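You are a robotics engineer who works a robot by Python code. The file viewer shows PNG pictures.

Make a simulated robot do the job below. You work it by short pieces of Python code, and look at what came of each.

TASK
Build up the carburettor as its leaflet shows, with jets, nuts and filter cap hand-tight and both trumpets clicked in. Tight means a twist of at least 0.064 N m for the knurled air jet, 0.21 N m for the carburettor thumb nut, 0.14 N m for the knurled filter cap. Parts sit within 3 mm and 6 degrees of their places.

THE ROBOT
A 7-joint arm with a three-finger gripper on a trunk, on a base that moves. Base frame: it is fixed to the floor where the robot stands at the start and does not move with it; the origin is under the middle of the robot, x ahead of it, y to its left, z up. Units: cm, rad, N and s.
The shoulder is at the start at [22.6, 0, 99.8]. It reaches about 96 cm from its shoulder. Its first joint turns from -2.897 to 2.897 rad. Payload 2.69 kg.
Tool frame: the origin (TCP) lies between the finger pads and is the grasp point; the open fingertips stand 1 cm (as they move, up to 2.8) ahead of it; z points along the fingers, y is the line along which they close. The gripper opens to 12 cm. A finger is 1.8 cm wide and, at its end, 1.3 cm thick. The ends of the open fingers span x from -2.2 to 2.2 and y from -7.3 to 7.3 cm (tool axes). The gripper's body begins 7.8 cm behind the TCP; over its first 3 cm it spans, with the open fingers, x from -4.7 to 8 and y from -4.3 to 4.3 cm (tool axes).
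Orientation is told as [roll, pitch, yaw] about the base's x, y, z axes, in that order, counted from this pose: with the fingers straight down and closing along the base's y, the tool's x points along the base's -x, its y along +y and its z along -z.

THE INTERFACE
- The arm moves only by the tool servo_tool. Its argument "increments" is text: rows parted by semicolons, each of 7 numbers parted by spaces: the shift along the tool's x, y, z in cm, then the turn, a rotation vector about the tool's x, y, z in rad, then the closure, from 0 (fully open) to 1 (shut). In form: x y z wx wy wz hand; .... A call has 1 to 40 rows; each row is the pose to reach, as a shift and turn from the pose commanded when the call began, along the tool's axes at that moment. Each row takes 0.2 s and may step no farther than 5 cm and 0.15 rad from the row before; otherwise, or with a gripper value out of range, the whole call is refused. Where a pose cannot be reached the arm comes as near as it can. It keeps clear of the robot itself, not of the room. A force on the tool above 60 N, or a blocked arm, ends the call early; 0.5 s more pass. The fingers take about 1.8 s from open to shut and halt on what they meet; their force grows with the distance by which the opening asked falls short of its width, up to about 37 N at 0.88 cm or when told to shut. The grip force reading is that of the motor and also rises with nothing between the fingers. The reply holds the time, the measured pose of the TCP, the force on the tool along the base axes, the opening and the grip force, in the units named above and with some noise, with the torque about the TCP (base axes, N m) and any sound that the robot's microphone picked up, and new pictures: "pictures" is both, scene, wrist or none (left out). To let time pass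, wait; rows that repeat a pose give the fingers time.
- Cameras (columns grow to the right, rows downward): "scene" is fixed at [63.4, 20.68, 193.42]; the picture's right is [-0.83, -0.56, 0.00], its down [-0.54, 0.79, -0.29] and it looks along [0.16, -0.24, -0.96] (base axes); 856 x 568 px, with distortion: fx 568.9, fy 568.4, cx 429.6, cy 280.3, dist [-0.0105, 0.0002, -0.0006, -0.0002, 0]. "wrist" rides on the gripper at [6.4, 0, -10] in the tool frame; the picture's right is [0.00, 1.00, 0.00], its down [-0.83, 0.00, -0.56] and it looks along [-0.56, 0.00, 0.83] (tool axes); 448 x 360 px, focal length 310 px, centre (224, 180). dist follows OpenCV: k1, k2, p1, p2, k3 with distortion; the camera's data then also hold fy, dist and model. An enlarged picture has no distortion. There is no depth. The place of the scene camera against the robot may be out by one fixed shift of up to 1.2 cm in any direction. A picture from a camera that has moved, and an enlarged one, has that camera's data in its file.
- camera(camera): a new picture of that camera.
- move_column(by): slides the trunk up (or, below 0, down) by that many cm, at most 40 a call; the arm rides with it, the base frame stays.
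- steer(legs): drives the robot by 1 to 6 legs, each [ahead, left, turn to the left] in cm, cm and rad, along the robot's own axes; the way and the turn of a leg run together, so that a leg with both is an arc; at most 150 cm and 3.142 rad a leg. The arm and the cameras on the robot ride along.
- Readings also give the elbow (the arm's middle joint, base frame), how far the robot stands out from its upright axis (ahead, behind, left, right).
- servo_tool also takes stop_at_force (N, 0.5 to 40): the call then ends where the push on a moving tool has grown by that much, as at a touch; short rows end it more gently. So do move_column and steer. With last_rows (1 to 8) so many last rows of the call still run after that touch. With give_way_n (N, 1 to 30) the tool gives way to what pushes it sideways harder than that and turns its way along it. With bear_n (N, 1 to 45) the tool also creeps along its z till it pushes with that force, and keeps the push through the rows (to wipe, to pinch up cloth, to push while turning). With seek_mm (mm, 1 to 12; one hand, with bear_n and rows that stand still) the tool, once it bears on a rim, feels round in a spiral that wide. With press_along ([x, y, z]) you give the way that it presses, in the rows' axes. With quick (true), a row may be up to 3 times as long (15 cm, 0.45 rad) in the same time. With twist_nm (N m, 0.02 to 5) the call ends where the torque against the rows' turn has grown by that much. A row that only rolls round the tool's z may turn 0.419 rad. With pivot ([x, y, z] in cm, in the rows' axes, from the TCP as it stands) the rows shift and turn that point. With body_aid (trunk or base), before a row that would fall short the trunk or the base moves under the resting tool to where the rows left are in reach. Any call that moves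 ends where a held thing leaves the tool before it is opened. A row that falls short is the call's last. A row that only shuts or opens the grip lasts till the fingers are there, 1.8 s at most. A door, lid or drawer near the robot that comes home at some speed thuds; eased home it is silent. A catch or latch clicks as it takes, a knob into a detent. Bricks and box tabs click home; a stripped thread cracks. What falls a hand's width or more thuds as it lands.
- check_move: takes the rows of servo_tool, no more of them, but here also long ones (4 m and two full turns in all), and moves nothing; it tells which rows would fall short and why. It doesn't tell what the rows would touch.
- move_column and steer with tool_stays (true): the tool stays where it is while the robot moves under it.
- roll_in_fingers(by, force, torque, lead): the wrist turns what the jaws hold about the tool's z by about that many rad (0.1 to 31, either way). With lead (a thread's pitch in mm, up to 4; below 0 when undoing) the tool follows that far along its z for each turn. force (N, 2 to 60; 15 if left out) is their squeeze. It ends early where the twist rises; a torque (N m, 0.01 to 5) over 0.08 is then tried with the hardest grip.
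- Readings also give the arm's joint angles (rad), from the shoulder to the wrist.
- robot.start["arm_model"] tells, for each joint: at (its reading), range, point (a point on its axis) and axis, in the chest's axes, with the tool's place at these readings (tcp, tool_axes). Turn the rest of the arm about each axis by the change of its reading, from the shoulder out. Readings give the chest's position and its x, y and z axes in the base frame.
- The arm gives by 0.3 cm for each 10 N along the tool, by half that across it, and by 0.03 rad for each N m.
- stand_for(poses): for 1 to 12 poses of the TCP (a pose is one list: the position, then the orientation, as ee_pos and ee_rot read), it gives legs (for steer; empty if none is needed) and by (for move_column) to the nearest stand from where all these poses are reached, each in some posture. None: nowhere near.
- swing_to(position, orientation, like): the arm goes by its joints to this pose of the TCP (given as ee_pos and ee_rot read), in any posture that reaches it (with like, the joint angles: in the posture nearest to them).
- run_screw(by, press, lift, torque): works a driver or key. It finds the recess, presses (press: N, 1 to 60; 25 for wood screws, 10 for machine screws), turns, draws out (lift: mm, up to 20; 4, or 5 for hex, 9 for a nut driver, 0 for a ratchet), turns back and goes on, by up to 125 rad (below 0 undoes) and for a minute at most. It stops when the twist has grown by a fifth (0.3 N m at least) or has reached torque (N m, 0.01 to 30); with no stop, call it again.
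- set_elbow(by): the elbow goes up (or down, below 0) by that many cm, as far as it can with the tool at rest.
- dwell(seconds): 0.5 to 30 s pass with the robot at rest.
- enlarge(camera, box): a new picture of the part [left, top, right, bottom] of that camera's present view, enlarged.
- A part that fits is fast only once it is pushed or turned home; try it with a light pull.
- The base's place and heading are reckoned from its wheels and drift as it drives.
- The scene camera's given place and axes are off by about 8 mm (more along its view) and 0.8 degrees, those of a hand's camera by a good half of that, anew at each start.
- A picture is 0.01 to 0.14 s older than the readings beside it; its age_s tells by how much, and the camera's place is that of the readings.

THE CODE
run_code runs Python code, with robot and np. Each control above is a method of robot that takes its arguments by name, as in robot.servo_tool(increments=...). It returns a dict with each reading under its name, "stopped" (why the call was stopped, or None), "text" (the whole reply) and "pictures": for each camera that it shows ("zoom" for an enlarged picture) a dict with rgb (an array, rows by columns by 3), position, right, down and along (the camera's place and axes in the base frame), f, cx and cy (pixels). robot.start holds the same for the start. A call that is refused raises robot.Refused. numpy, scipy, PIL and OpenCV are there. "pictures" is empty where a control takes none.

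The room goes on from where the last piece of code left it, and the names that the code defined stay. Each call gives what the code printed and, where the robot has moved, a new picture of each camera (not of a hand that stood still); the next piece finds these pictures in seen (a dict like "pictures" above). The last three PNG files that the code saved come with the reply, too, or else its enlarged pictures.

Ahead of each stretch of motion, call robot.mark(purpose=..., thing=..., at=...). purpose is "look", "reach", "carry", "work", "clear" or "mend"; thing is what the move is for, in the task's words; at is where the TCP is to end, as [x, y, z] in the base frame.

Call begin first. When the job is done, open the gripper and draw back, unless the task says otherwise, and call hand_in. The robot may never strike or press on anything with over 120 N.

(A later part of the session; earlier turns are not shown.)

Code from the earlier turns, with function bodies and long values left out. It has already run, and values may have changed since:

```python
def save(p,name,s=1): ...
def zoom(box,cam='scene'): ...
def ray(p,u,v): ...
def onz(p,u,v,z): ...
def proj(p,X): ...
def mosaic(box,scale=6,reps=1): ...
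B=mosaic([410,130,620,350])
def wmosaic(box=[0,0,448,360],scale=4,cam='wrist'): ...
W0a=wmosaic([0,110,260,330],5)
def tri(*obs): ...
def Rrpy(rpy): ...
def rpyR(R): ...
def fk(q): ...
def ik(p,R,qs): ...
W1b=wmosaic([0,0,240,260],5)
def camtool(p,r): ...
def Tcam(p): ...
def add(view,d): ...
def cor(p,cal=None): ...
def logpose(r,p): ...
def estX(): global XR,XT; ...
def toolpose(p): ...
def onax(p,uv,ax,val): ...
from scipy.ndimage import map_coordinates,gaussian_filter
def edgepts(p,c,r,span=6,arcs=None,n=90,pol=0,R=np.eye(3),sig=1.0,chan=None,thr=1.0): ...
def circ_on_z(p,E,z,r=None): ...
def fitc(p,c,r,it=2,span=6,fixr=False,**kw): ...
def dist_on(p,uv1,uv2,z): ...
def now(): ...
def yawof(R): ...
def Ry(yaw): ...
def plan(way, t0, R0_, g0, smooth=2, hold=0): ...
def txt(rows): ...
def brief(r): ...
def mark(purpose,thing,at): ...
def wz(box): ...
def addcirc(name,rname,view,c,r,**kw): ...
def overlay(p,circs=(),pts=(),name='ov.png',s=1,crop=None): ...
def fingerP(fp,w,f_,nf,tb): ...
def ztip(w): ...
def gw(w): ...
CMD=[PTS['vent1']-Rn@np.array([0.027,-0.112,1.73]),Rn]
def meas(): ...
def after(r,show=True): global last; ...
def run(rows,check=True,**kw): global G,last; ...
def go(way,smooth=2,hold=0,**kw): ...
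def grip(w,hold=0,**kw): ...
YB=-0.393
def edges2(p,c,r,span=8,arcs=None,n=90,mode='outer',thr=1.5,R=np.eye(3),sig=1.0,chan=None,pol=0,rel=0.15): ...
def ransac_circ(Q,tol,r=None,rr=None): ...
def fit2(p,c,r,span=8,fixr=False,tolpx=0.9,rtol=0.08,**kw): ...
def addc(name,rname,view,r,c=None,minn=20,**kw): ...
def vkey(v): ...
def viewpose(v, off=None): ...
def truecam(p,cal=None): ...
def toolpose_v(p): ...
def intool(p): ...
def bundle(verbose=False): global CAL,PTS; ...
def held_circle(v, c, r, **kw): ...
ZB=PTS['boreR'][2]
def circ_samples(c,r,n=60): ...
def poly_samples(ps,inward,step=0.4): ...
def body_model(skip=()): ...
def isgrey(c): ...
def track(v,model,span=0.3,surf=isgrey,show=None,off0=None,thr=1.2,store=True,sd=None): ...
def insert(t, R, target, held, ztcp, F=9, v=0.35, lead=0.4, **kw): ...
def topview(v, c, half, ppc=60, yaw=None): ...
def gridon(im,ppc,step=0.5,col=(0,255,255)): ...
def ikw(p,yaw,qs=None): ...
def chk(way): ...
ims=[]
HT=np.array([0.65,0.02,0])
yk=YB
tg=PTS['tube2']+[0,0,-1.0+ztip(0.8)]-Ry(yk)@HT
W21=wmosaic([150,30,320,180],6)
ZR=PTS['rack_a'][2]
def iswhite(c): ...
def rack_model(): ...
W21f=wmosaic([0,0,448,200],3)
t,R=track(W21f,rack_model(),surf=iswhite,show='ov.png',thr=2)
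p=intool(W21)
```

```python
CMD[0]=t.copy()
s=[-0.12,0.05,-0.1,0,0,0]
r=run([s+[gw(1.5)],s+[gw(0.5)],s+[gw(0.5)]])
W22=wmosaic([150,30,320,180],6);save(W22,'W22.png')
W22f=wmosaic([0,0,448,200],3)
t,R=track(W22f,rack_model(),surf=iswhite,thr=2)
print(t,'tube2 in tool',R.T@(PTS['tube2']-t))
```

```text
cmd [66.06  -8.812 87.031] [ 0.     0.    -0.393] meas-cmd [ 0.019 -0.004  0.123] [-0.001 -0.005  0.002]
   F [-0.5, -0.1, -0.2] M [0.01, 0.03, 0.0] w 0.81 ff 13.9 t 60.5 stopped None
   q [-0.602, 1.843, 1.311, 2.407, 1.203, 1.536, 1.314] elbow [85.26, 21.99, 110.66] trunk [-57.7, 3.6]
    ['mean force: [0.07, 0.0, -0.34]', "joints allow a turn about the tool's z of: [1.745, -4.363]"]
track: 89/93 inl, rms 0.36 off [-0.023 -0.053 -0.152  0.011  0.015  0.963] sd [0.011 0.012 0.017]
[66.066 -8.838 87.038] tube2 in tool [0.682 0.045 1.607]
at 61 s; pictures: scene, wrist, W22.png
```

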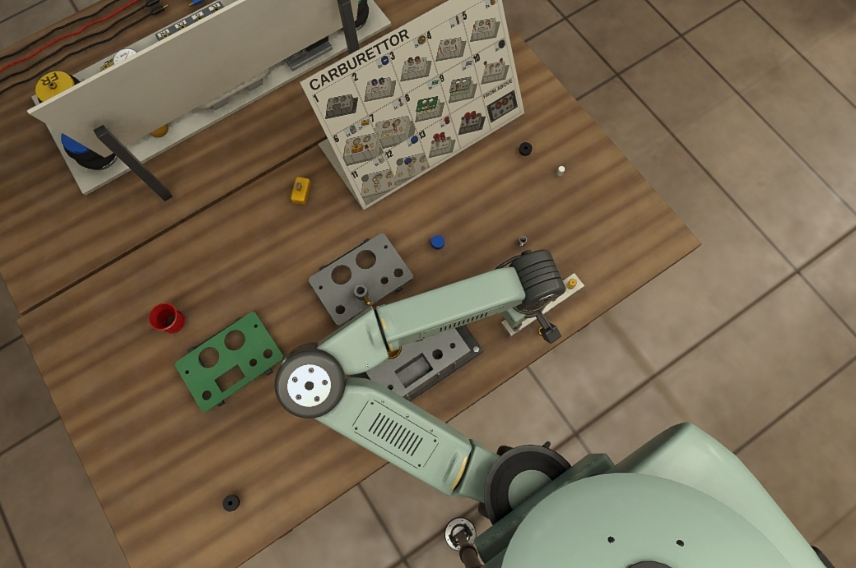

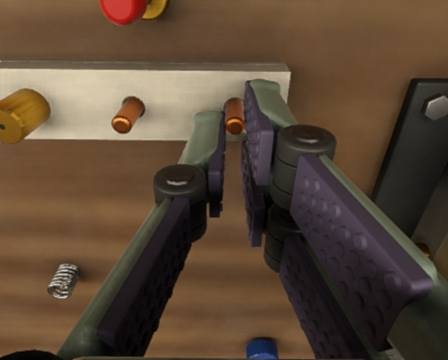

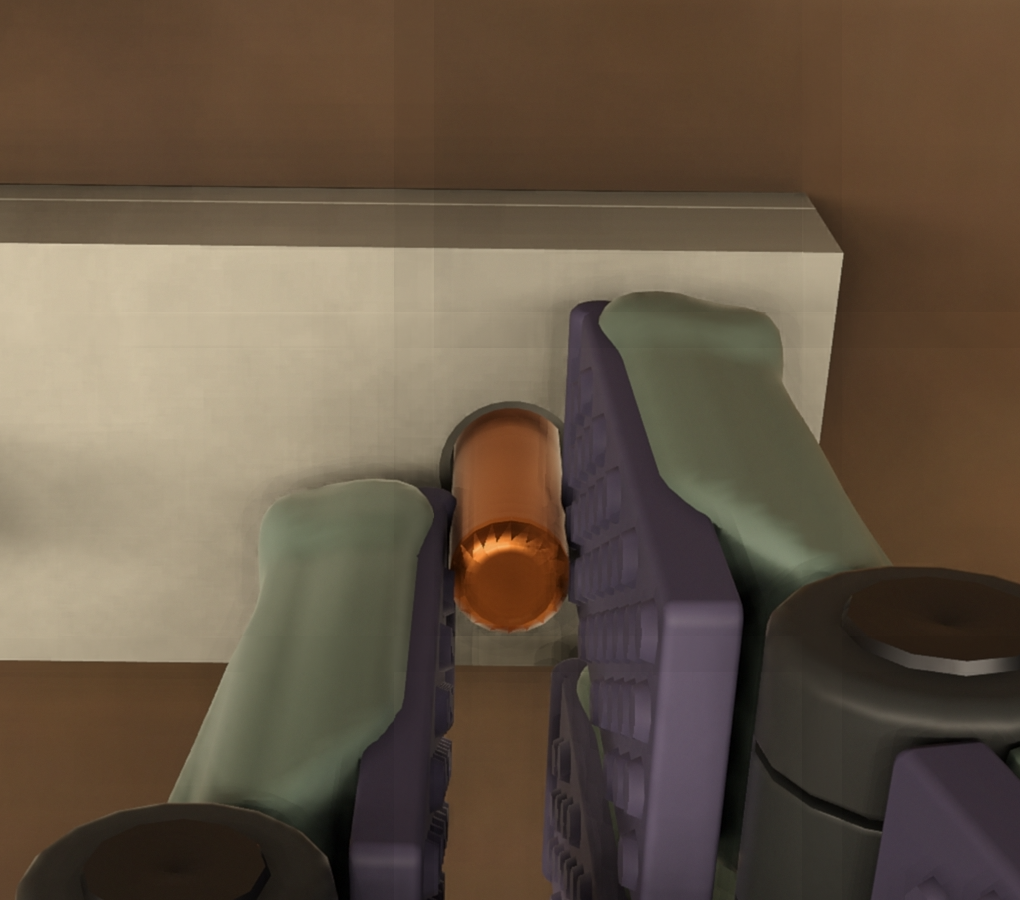

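```python
CMD[0]=t.copy()
h=PTS['jetL'].copy();o=Ry(YB)@np.array([0.68,0.03,0])
mark('carry','copper emulsion tube',h-o+[0,0,3.0])
r=go([(t+[0,0,2.4],None,None,0.8),(t+[0,0,5],None,None,2.6),(np.r_[t[:2]*0.8+h[:2]*0.2,96.5],YB,None),(np.r_[t[:2]*0.08+h[:2]*0.92,96.8],YB,None),(h-o+[0,0,5.7],YB,None,1.3)])
W23=wmosaic([0,0,448,250],3);t,R=track(W23,body_model(),show='ov.png')
print(t,rpyR(R),'hole in tool',R.T@(h-t))
W23z=wmosaic([150,30,320,180],6);save(W23z,'W23z.png')
```

```text
cmd [78.653 15.378 94.52 ] [ 0.     0.    -0.393] meas-cmd [-0.048  0.055  0.146] [-0.002 -0.003  0.002]
   F [0.2, 1.0, 0.1] M [0.01, -0.02, -0.01] w 0.81 ff 13.8 t 64.2 stopped None
   q [-1.562, 1.796, 1.038, 2.382, 1.025, 1.745, 2.215] elbow [66.9, 48.47, 109.77] trunk [-57.7, 3.6]
    ["joints allow a turn about the tool's z of: [0.873, -0.698]"]
track: 199/228 inl, rms 0.47 off [ 0.103 -0.009 -0.084 -0.067  0.048 -0.159] sd [0.011 0.011 0.012]
[78.702 15.478 94.629] [-0.001 -0.004 -0.391] hole in tool [ 0.709 -0.074  5.806]
at 64 s; pictures: scene, wrist, ov.png, W23z.png
```

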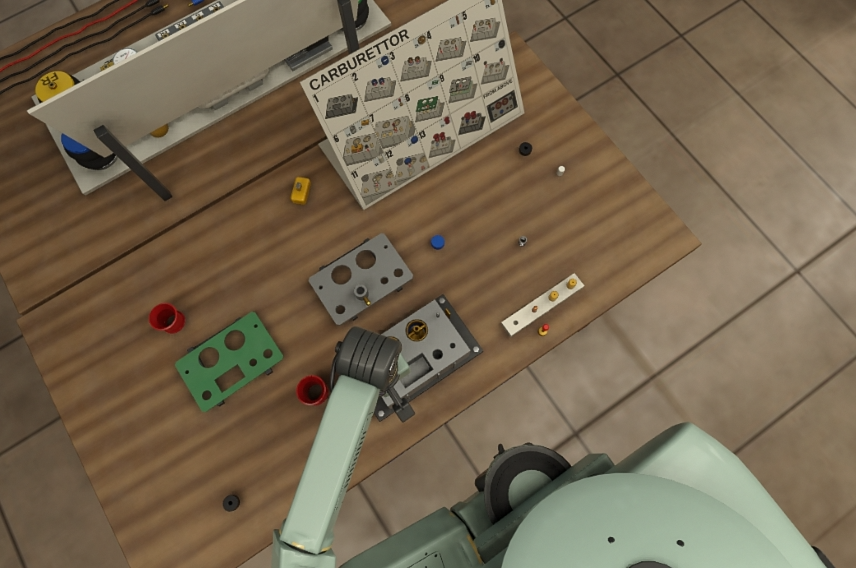

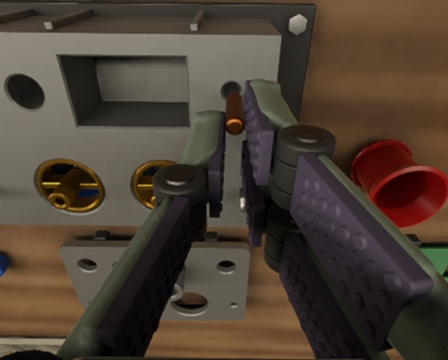

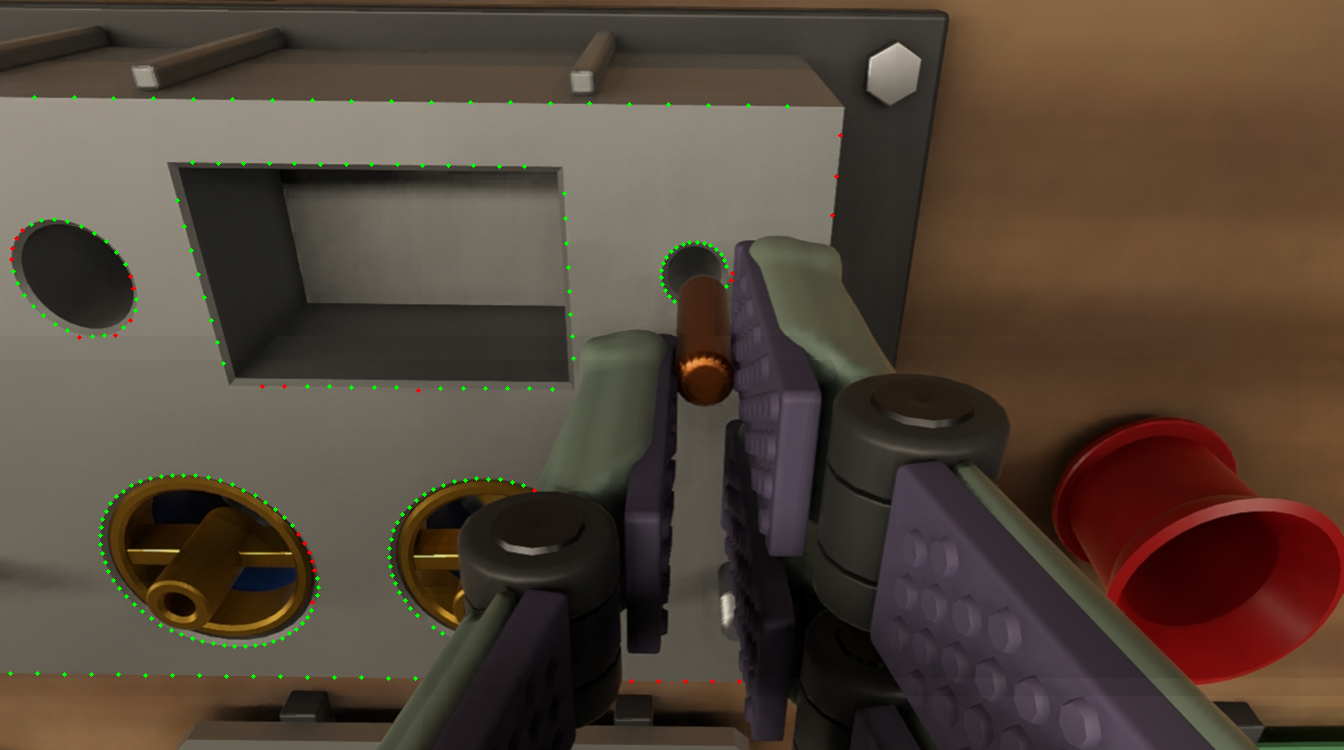

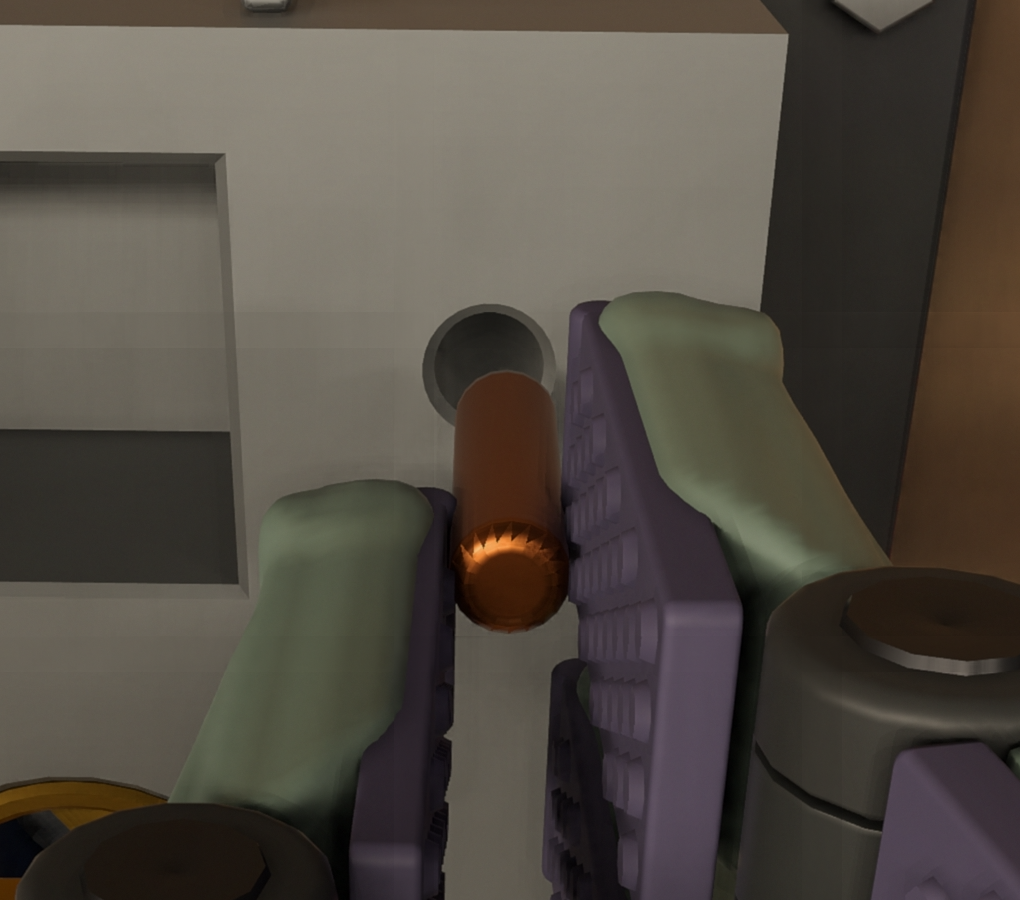

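```python
p=intool(W23z)
def edges_row(v,row,u0,u1,chan=(1,0,-1)):
    q=gaussian_filter(v['rgb'][row-2:row+3].astype(float).mean(0)@np.array(chan,float),1.2);g=np.gradient(q)
    seg=g[u0:u1];return u0+np.argmax(seg),u0+np.argmin(seg)
l,r_=edges_row(W23z,440,440,575);print(l,r_)
print(onax(p,(l,440),0,0.68),onax(p,(r_,440),0,0.68),onax(p,(507,371),0,0.68+0.39))
ym=(onax(p,(l,440),0,0.68)[1]+onax(p,(r_,440),0,0.68)[1])/2
r=insert(t,R,h,[0.68,ym,4.7],ZB+2.7+0.3,F=4,v=0.3)
W24=wmosaic([0,0,448,250],3);t,R=track(W24,body_model())
print(t,rpyR(R),'hole in tool',R.T@(h-t))
W24z=wmosaic([150,30,320,180],6);save(W24z,'W23z.png')
```

```text
454 558
[ 0.68  -0.375  4.227] [0.68  0.423 4.253] [1.07  0.031 4.686]
cmd [78.641 15.396 91.817] [ 0.     0.    -0.393] meas-cmd [-0.07  -0.131  0.053] [-0.002 -0.004  0.002]
   F [0.0, 0.4, 0.5] M [0.02, 0.04, -0.05] w 0.81 ff 13.6 t 66.9 stopped None
   q [-1.567, 1.775, 1.105, 2.424, 1.084, 1.702, 2.208] elbow [66.88, 48.74, 108.92] trunk [-57.7, 3.6]
    ["joints allow a turn about the tool's z of: [0.873, -0.873]"]
track: 132/161 inl, rms 0.33 off [ 0.106  0.232 -0.088 -0.062 -0.041 -0.026] sd [0.01  0.01  0.012]
[78.709 15.381 91.834] [-0.001 -0.003 -0.392] hole in tool [0.741 0.011 3.011]
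at 67 s; pictures: scene, wrist, W23z.png
```

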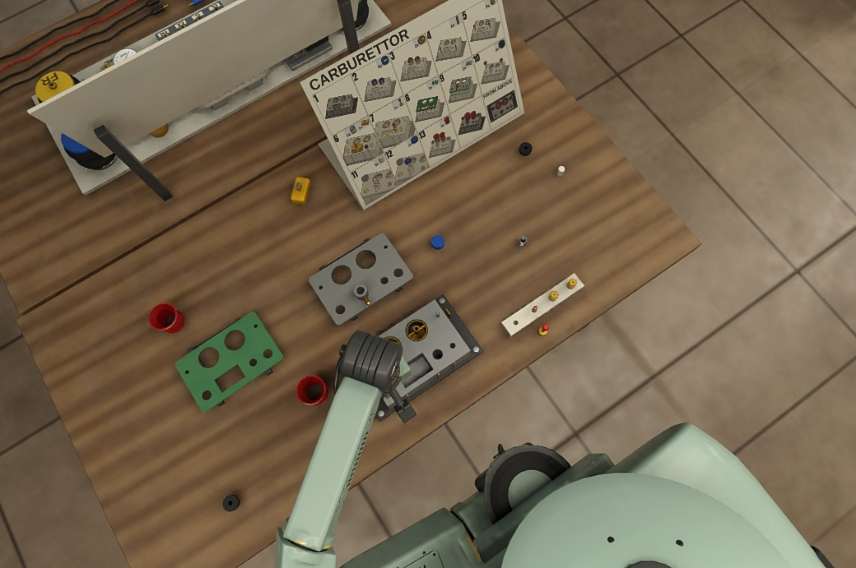

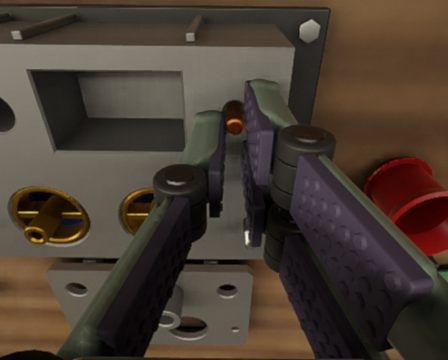

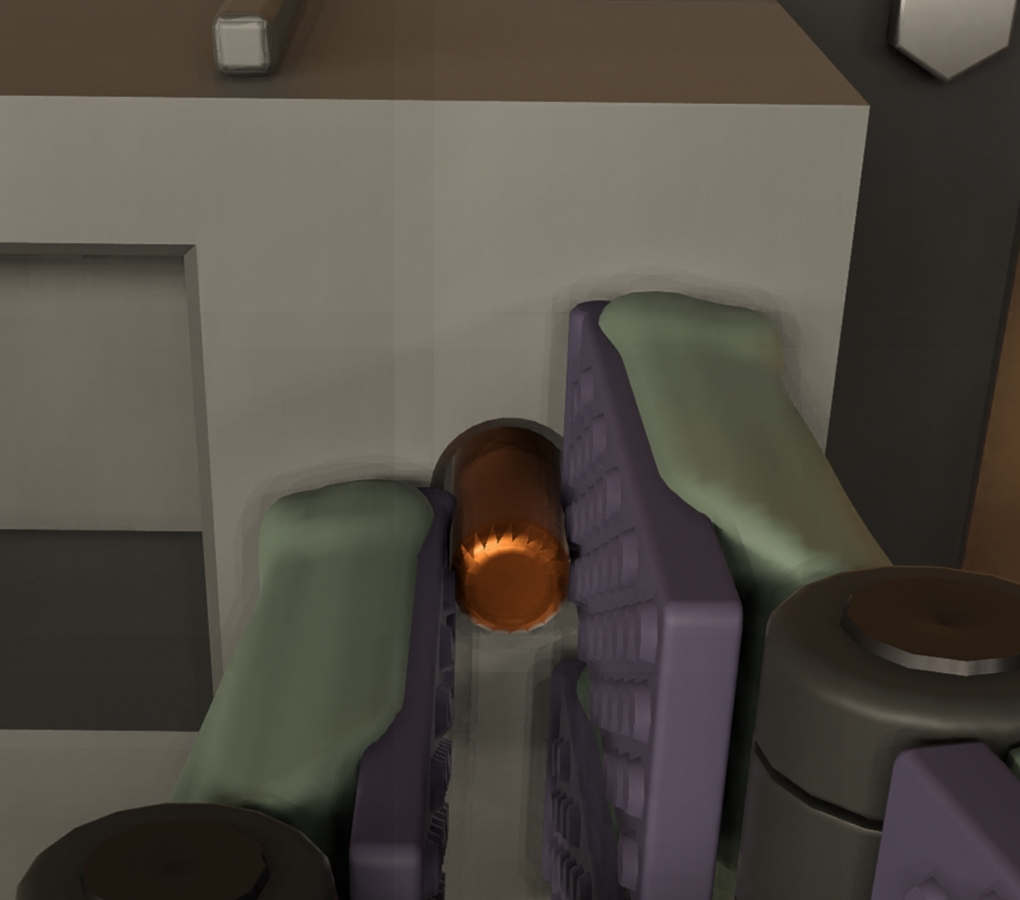

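```python
CMD[0]=t.copy()
mark('clear','copper emulsion tube',CMD[0]+[0,0,0.3])
r=run([[0,0,-0.03,0,0,0,gw(1.5)],[0,0,-0.2,0,0,0,gw(2.4)]])
W25=wmosaic([0,0,448,250],3);t,R=track(W25,body_model())
W25z=wmosaic([180,70,290,160],6);save(W25z,'W23z.png',1.5)
```

```text
cmd [78.709 15.381 92.034] [ 0.     0.    -0.393] meas-cmd [-0.142 -0.071  0.009] [-0.001 -0.004  0.002]
   F [0.1, 0.2, 0.5] M [-0.02, 0.0, -0.01] w 2.31 ff 0.2 t 68.2 stopped None
   q [-1.567, 1.778, 1.1, 2.421, 1.079, 1.705, 2.21] elbow [66.98, 49.0, 108.84] trunk [-57.7, 3.6]
    ["joints allow a turn about the tool's z of: [0.873, -0.873]"]
track: 152/180 inl, rms 0.31 off [ 0.133  0.074  0.015 -2.316  0.082  0.019] sd [0.009 0.01  0.01 ]
at 68 s; pictures: scene, wrist, W23z.png
```

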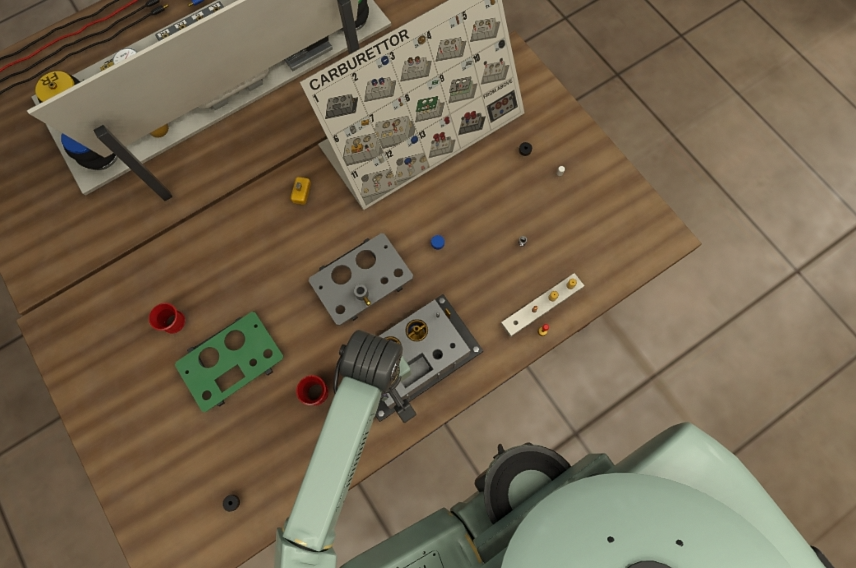

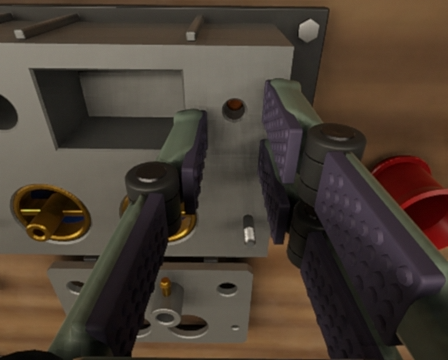

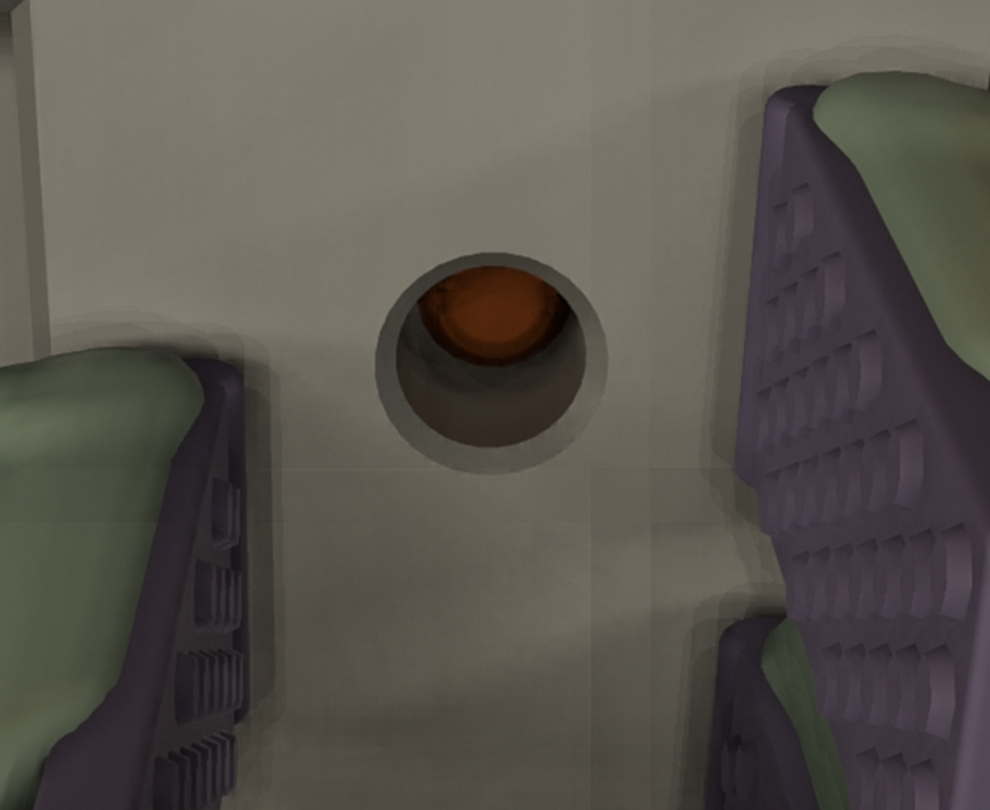

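```python
CMD[0]=t.copy()
tg=PTS['tube1']+[0,0,-1.0+ztip(0.8)]-Ry(YB)@HT+[0.06,0,0.08]
mark('reach','copper emulsion tube',tg)
t=CMD[0]
r=go([(t+[0,0,2.5],None,None,2),(np.r_[t[:2]*0.15+tg[:2]*0.85,94],YB,gw(2.4)),(tg+[0,0,4],YB,gw(2.4),2.5),(tg,None,None,1.3)])
W26=wmosaic([0,0,448,200],3)
t,R=track(W26,rack_model(),surf=iswhite,show='ov.png',thr=2)
print(t,'tube1 in tool',R.T@(PTS['tube1']-t))
```

```text
cmd [ 64.412 -12.992  87.172] [ 0.     0.    -0.393] meas-cmd [-0.129 -0.15   0.098] [-0.002 -0.004  0.002]
   F [-0.2, 0.2, -0.3] M [-0.01, -0.05, 0.01] w 2.31 ff 0.0 t 72.1 stopped None
   q [-0.442, 1.852, 1.349, 2.314, 1.222, 1.538, 1.25] elbow [85.2, 16.56, 110.73] trunk [-57.7, 3.6]
    ["joints allow a turn about the tool's z of: [1.745, -4.363]"]
track: 93/117 inl, rms 0.28 off [ 0.103  0.025 -0.241  0.055 -0.005  1.226] sd [0.013 0.014 0.019]
[ 64.331 -13.091  87.049] tube1 in tool [0.676 0.123 1.616]
at 72 s; pictures: scene, wrist, ov.png
```

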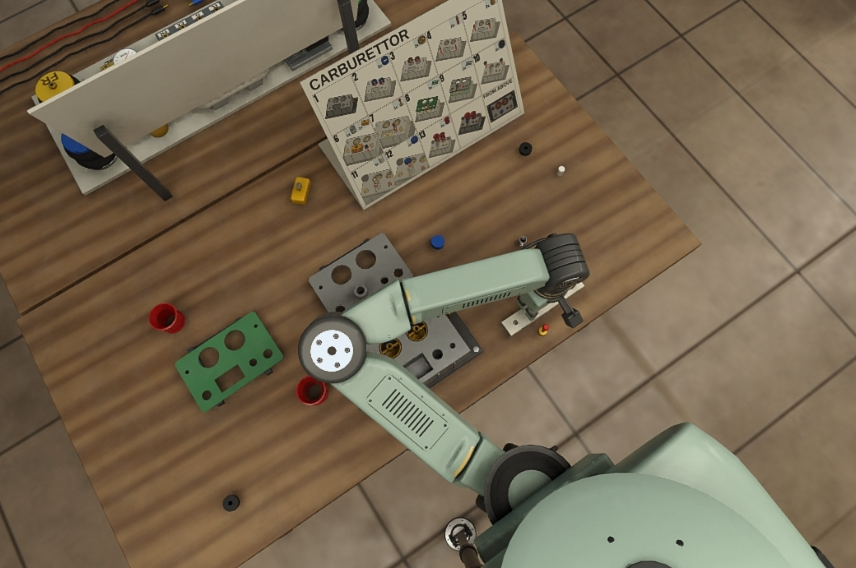

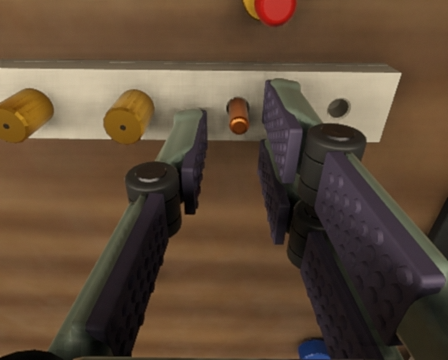

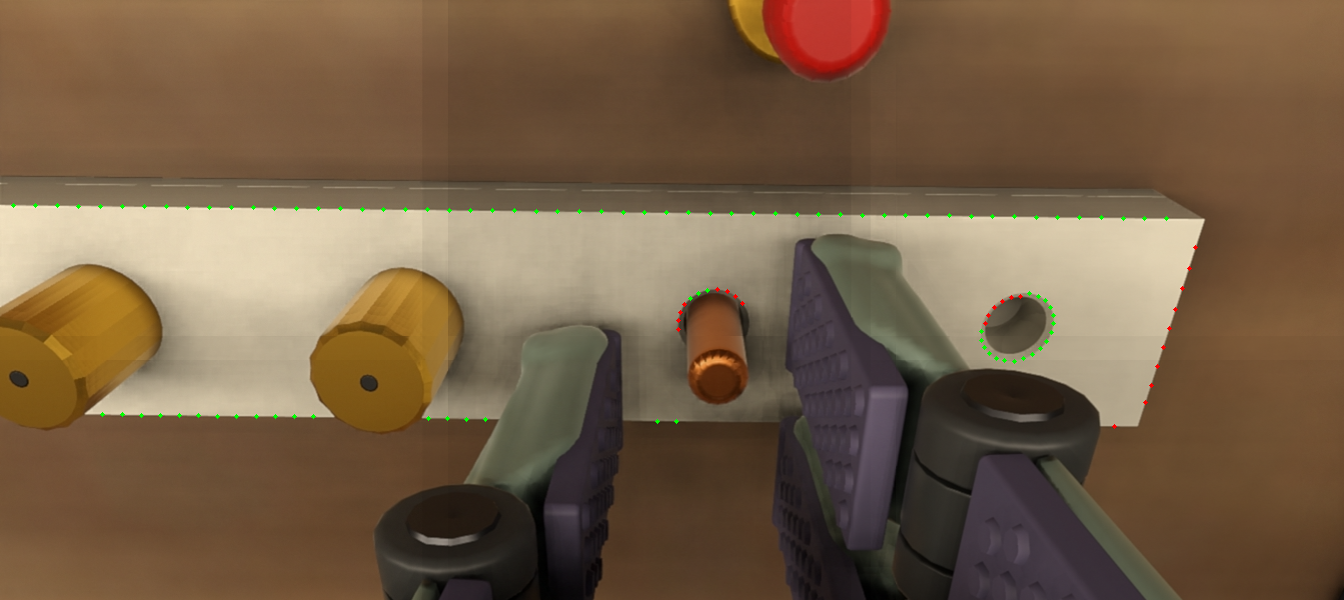

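```python
CMD[0]=t.copy()
s=[0,0.1,0,0,0,0]
r=run([s+[gw(1.5)],s+[gw(0.5)],s+[gw(0.5)]])
W27f=wmosaic([0,0,448,200],3)
t,R=track(W27f,rack_model(),surf=iswhite,thr=2);ht=R.T@(PTS['tube1']-t);print(ht)
if 0.7<r['gripper_width']<0.9:
    CMD[0]=t.copy()
    h=PTS['jetR'].copy();o=Ry(YB)@np.array([ht[0],0.03,0])
    mark('carry','copper emulsion tube',h-o+[0,0,3.0])
    r=go([(t+[0,0,2.4],None,None,0.8),(t+[0,0,5],None,None,2.6),(np.r_[t[:2]*0.75+h[:2]*0.25,96.3],YB,None),(np.r_[t[:2]*0.1+h[:2]*0.9,96.5],YB,None),(h-o+[0,0,5.6],YB,None,1.3)])
    W28=wmosaic([0,0,448,250],3);t,R=track(W28,body_model(),show='ov.png')
    print(t,rpyR(R),'hole in tool',R.T@(h-t))
    W28z=wmosaic([150,30,320,180],6);save(W28z,'W23z.png')
```

```text
cmd [ 64.369 -12.999  87.049] [ 0.     0.    -0.393] meas-cmd [-0.08   0.012  0.252] [-0.003 -0.004  0.002]
   F [-0.3, -0.2, 0.3] M [0.01, -0.01, -0.01] w 0.8 ff 29.7 t 73.4 stopped None
   q [-0.447, 1.852, 1.347, 2.318, 1.22, 1.538, 1.251] elbow [85.29, 16.49, 110.65] trunk [-57.7, 3.6]
    ['mean force: [0.02, 0.18, -0.04]', "joints allow a turn about the tool's z of: [1.745, -4.363]"]
track: 98/120 inl, rms 0.28 off [ 0.052  0.078 -0.22   0.042 -0.007  0.444] sd [0.012 0.014 0.018]
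[ 0.648 -0.026  1.619]
cmd [73.419  2.756 94.416] [ 0.     0.    -0.393] meas-cmd [ 0.047 -0.061  0.235] [-0.001 -0.003  0.002]
   F [0.0, -0.4, 1.0] M [0.03, 0.03, 0.01] w 0.8 ff 30.0 t 76.7 stopped None
   q [-1.094, 1.841, 1.033, 2.398, 0.991, 1.707, 1.728] elbow [78.52, 38.06, 111.19] trunk [-57.7, 3.6]
    ["joints allow a turn about the tool's z of: [1.396, -1.047]"]
track: 126/147 inl, rms 0.43 off [-0.039 -0.079 -0.054  0.     0.017  0.036] sd [0.01  0.013 0.013]
[73.421  2.722 94.589] [-0.    -0.004 -0.391] hole in tool [0.685 0.063 5.77 ]
at 77 s; pictures: scene, wrist, ov.png, W23z.png
```

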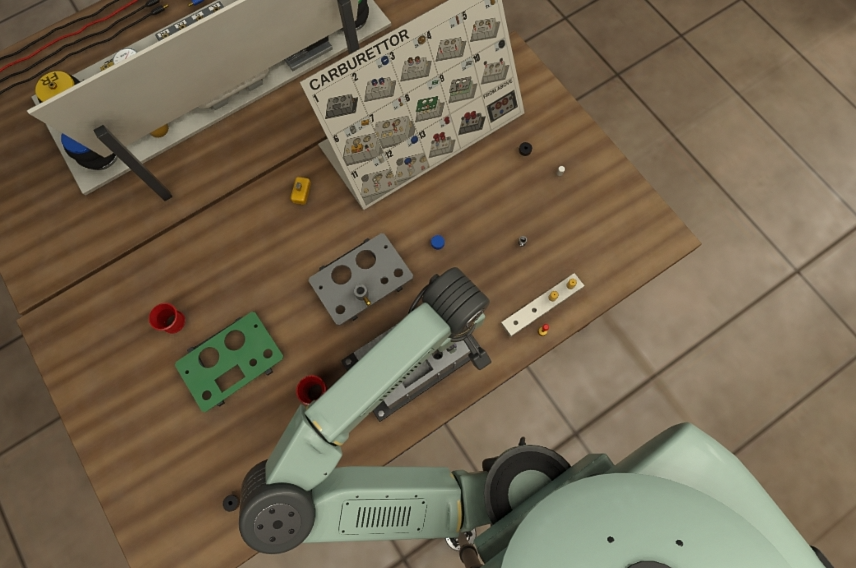

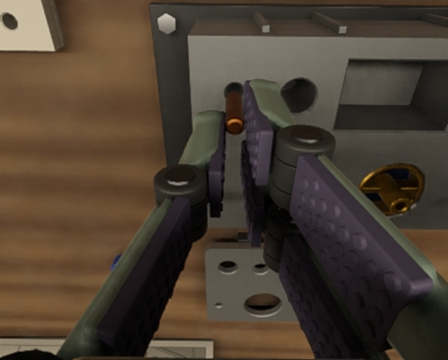

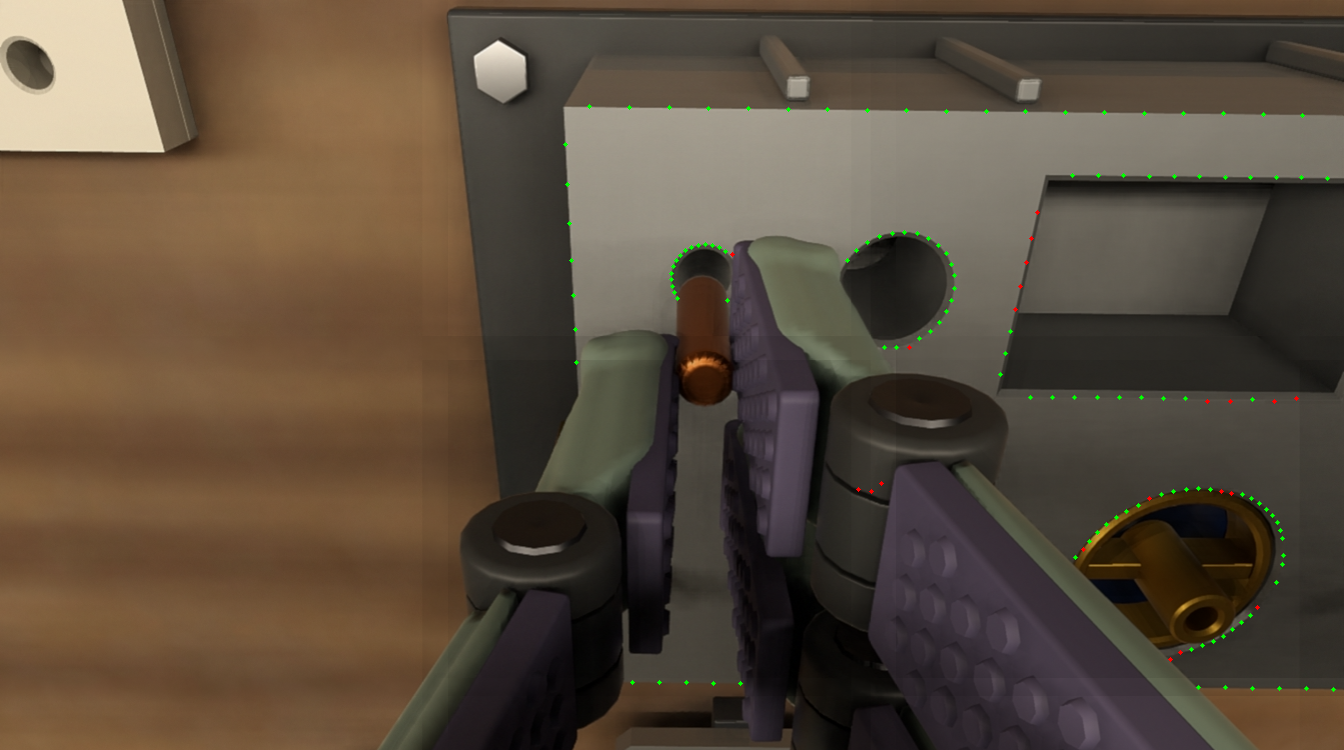

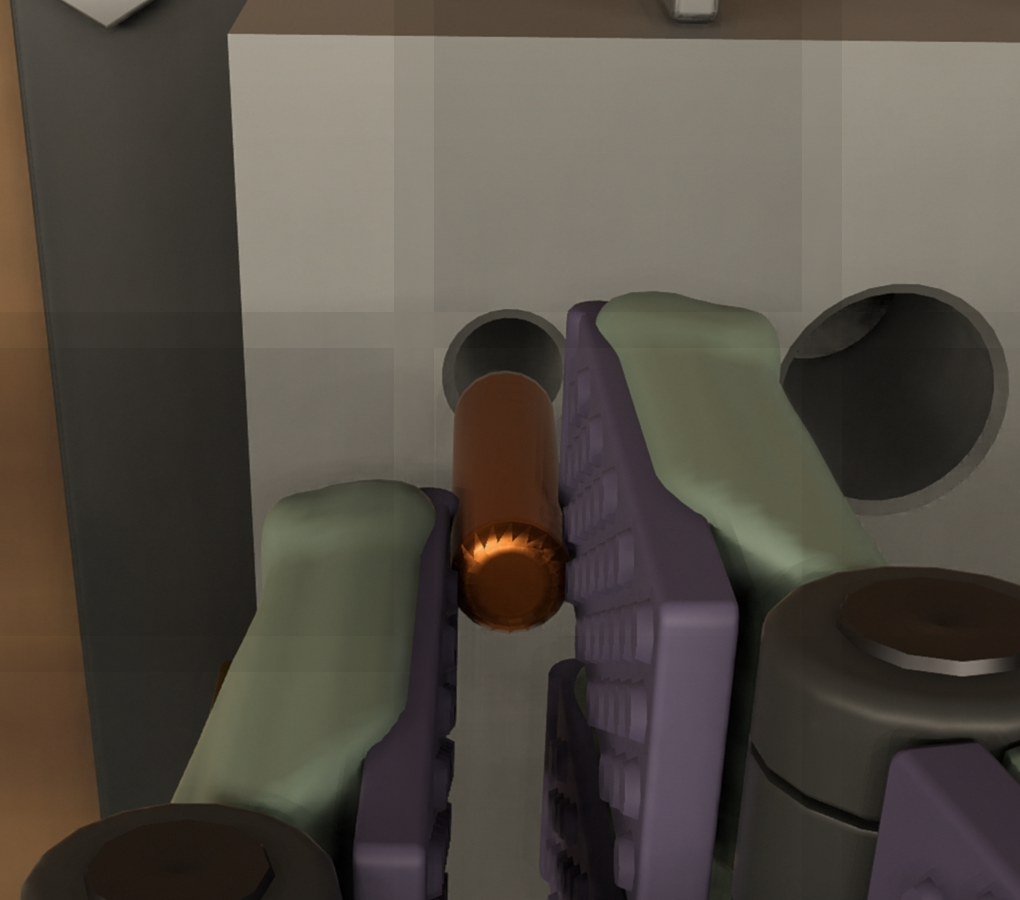

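```python
r=insert(t,R,h,[0.67,0.012,4.7],ZB+2.7+0.3,F=4,v=0.3)
if not r['stopped']:
    mark('clear','copper emulsion tube',CMD[0]+[0,0,0.3])
    r=run([[0,0,-0.03,0,0,0,gw(1.5)],[0,0,-0.2,0,0,0,gw(2.6)]])
W29=wmosaic([0,0,448,250],3);t,R=track(W29,body_model());print(t,R.T@(h-t))
W29z=wmosaic([180,70,290,160],6);save(W29z,'W23z.png',1.5)
```

```text
cmd [73.43   2.773 91.817] [ 0.     0.    -0.393] meas-cmd [-0.011  0.046  0.089] [-0.003 -0.003  0.002]
   F [-0.2, -0.3, 0.2] M [0.04, -0.02, 0.01] w 0.8 ff 30.3 t 79.3 stopped None
   q [-1.1, 1.806, 1.098, 2.445, 1.059, 1.672, 1.717] elbow [78.8, 38.0, 109.87] trunk [-57.7, 3.6]
    ["joints allow a turn about the tool's z of: [1.396, -1.222]"]
cmd [73.43   2.773 92.017] [ 0.     0.    -0.393] meas-cmd [-0.059 -0.1    0.025] [-0.003 -0.003  0.002]
   F [0.2, 0.5, 0.2] M [0.03, 0.0, 0.02] w 2.51 ff 0.1 t 80.3 stopped None
   q [-1.098, 1.808, 1.094, 2.442, 1.056, 1.674, 1.719] elbow [78.75, 38.13, 109.69] trunk [-57.7, 3.6]
    ["joints allow a turn about the tool's z of: [1.396, -1.222]"]
track: 99/123 inl, rms 0.40 off [ 0.158  0.207  0.023  0.039 -0.024  1.014] sd [0.009 0.011 0.012]
[73.463  2.819 91.987] [ 0.677 -0.036  3.168]
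at 80 s; pictures: scene, wrist, W23z.png
```

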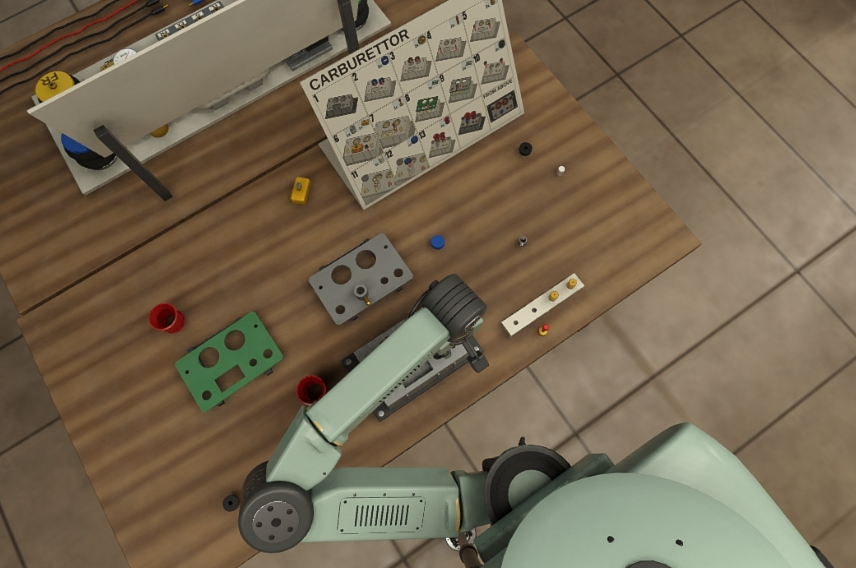

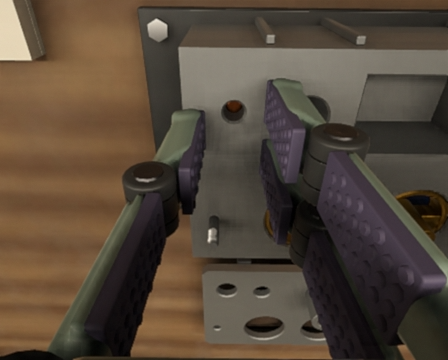

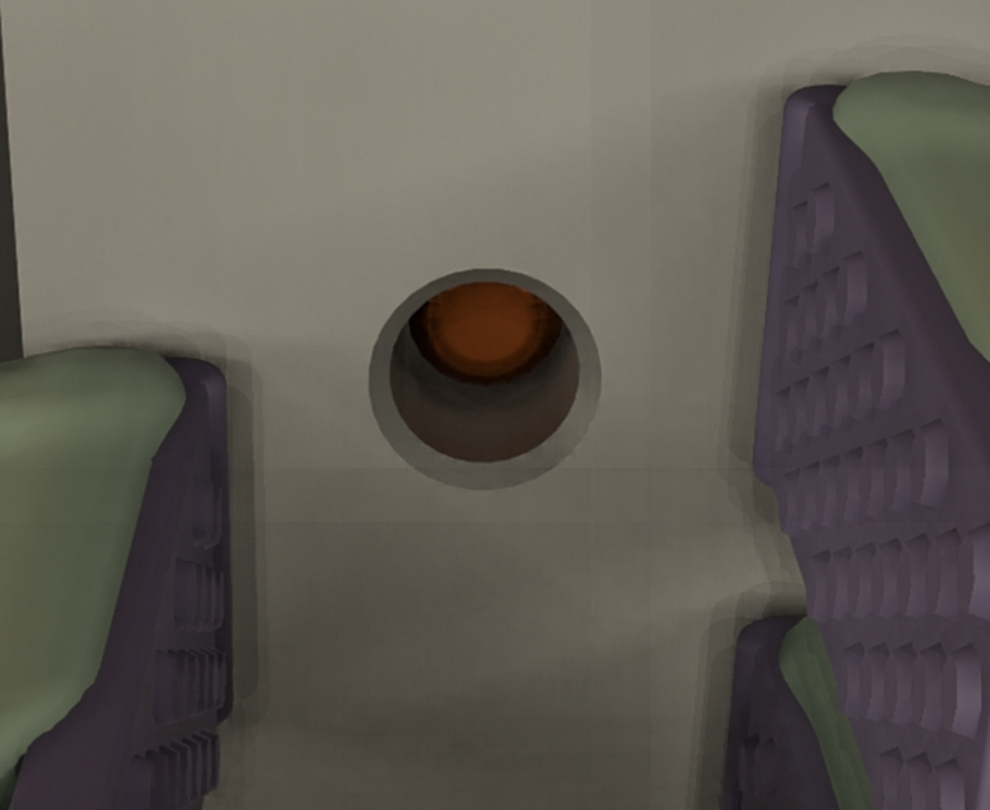

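```python
CMD[0]=t.copy()
HJ=np.array([0.0,0.06,0])
tg=PTS['jet2']+[0,0,-1.3+ztip(1.4)]-Ry(YB)@HJ+[0.06,0.05,0.1]
mark('reach','knurled air jet',tg)
t=CMD[0]
r=go([(t+[0,0,2.0],None,None,2),(np.r_[t[:2]*0.2+tg[:2]*0.8,93],YB,gw(3.0)),(tg+[0,0,3.5],YB,gw(3.0),2.5),(tg,None,None,1.3)])
W30=wmosaic([0,0,448,200],3)
t,R=track(W30,rack_model(),surf=iswhite,show='ov.png',thr=2)
print(t,'jet2 in tool',R.T@(PTS['jet2']-t))
W30z=wmosaic([180,70,290,180],6);p=intool(W30z)
z=(R.T@(PTS['jet2']-t))[2]
print(fit2(p,R.T@(PTS['jet2']-t),0.115,span=10,mode='max',rtol=.25)[:2],fit2(p,R.T@(PTS['jet2']-t),0.7,span=8,mode='inner',rtol=.1,thr=.5)[:2]);save(W30z,'z.png')
```

```text
cmd [ 62.067 -16.901  87.156] [ 0.     0.    -0.393] meas-cmd [-0.045 -0.081  0.184] [-0.004 -0.003  0.003]
   F [-0.1, -0.4, 0.0] M [-0.01, -0.01, -0.01] w 2.87 ff 0.0 t 83.4 stopped None
   q [-0.295, 1.868, 1.386, 2.229, 1.23, 1.531, 1.192] elbow [84.2, 11.09, 111.0] trunk [-57.7, 3.6]
    ["joints allow a turn about the tool's z of: [1.92, -4.189]"]
track: 89/103 inl, rms 0.31 off [-0.103  0.049 -0.181  0.01   0.003  0.449] sd [0.011 0.015 0.009]
[ 61.922 -16.982  87.159] jet2 in tool [-0.062  0.126  1.517]
(array([-0.076,  0.138,  1.517]), np.float64(0.11649771744613202)) (array([-0.073,  0.138,  1.517]), np.float64(0.6985459549386445))
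at 83 s; pictures: scene, wrist, ov.png, z.png
```

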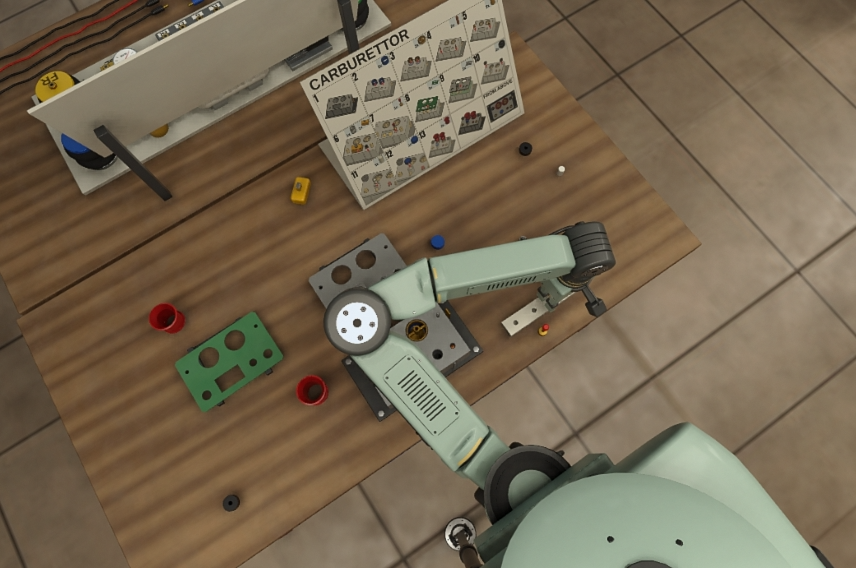

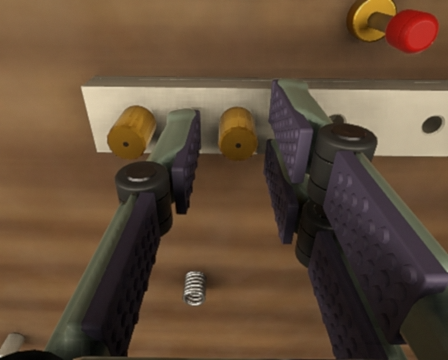

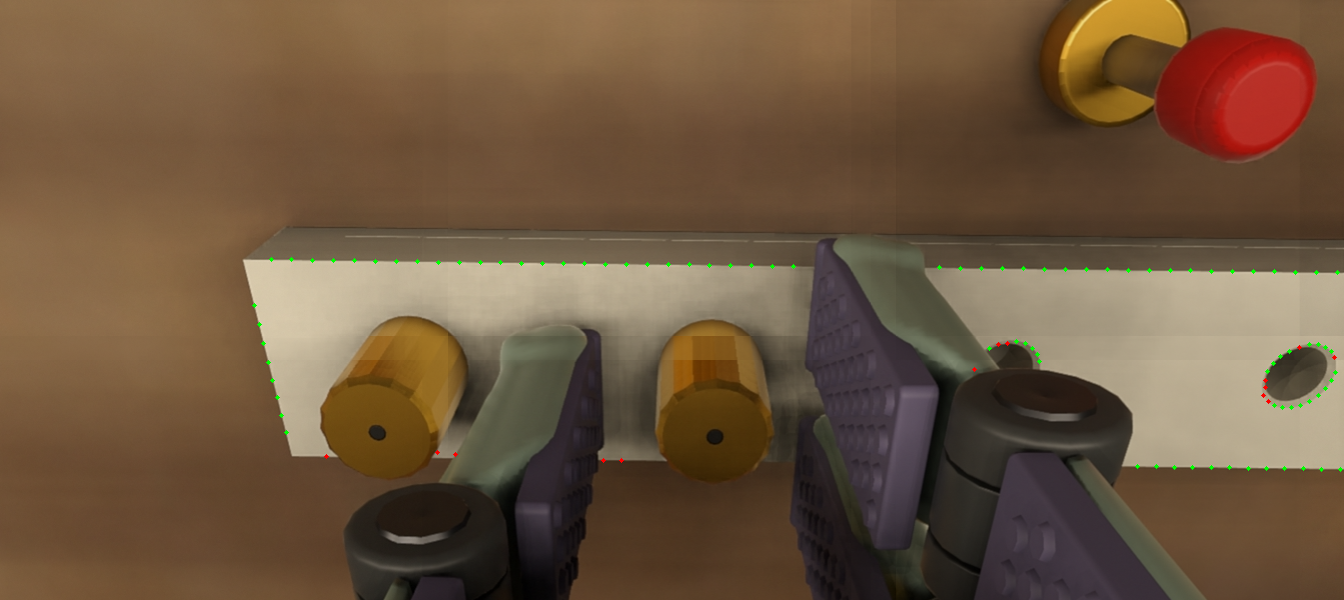

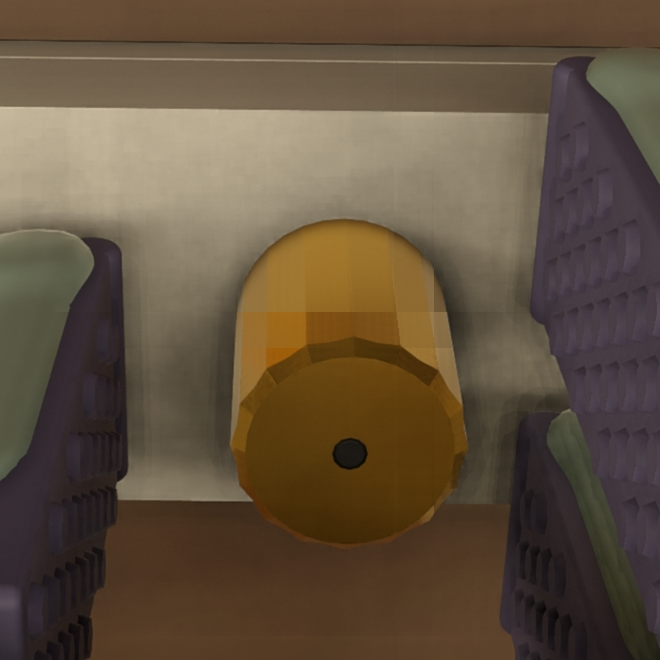

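```python
CMD[0]=t.copy()
s=[-0.06,0.06,0.05,0,0,0]
r=run([s+[gw(2.1)],s+[gw(1.15)],s+[gw(1.15)]])
W31f=wmosaic([0,0,448,200],3)
t,R=track(W31f,rack_model(),surf=iswhite,thr=2);ht=R.T@(PTS['jet2']-t);print(ht)
def jet_in_hand(z):
    v=wmosaic([180,70,290,180],6);p=intool(v);c,rr,_,_=fit2(p,[0,0.06,z],0.115,span=20,mode='max',rtol=.25);save(v,'z.png');return c,v
c,v=jet_in_hand(ht[2]);print(c)
if 1.2<r['gripper_width']<1.65:
    CMD[0]=t.copy();yj=YB+0.5
    h=PTS['jetL'].copy();o=Ry(yj)@np.array([c[0],c[1],0])
    mark('carry','knurled air jet',h-o+[0,0,3.9])
    r=go([(t+[0,0,1.6],None,None,0.8),(t+[0,0,5],None,None,2.6),(np.r_[t[:2]*0.8+h[:2]*0.2,96.2],YB+0.1,None),(np.r_[t[:2]*0.08+h[:2]*0.92,96.4],yj,None),(h-o+[0,0,5.3],yj,None,1.3)])
    W32=wmosaic([0,0,448,250],3);t,R=track(W32,body_model(),show='ov.png')
    print(t,rpyR(R),'hole in tool',R.T@(h-t))
    c,W32z=jet_in_hand(ht[2]);print(c)
```

```text
cmd [ 62.001 -16.95   87.109] [ 0.     0.    -0.393] meas-cmd [0.018 0.052 0.029] [-0.003 -0.004  0.003]
   F [-0.5, -0.1, -0.1] M [-0.02, 0.01, -0.01] w 1.49 ff 14.4 t 84.5 stopped None
   q [-0.298, 1.866, 1.388, 2.231, 1.234, 1.529, 1.194] elbow [84.74, 11.35, 110.78] trunk [-57.7, 3.6]
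    ['mean force: [-0.1, 0.07, -0.21]', "joints allow a turn about the tool's z of: [1.92, -4.189]"]
track: 103/117 inl, rms 0.32 off [-0.047 -0.045 -0.094  0.003  0.023  2.358] sd [0.011 0.014 0.008]
[0.014 0.031 1.4  ]
[0.007 0.047 1.4  ]
cmd [78.048 15.621 94.12 ] [0.    0.    0.107] meas-cmd [-0.006 -0.006  0.135] [0.003 0.001 0.002]
   F [0.0, 0.4, -0.4] M [0.0, -0.01, 0.02] w 1.49 ff 14.1 t 88.8 stopped None
   q [-1.576, 1.801, 1.035, 2.398, 1.014, 1.742, 1.716] elbow [66.44, 48.86, 110.04] trunk [-57.7, 3.6]
    ["joints allow a turn about the tool's z of: [1.396, -0.698]"]
track: 156/181 inl, rms 0.46 off [ 0.101  0.173  0.006 -0.003 -0.005 -0.079] sd [0.011 0.013 0.011]
[78.164 15.723 94.248] [0.003 0.001 0.108] hole in tool [ 0.127 -0.059  5.428]
[0.004 0.048 1.4  ]
at 89 s; pictures: scene, wrist, ov.png, z.png
```

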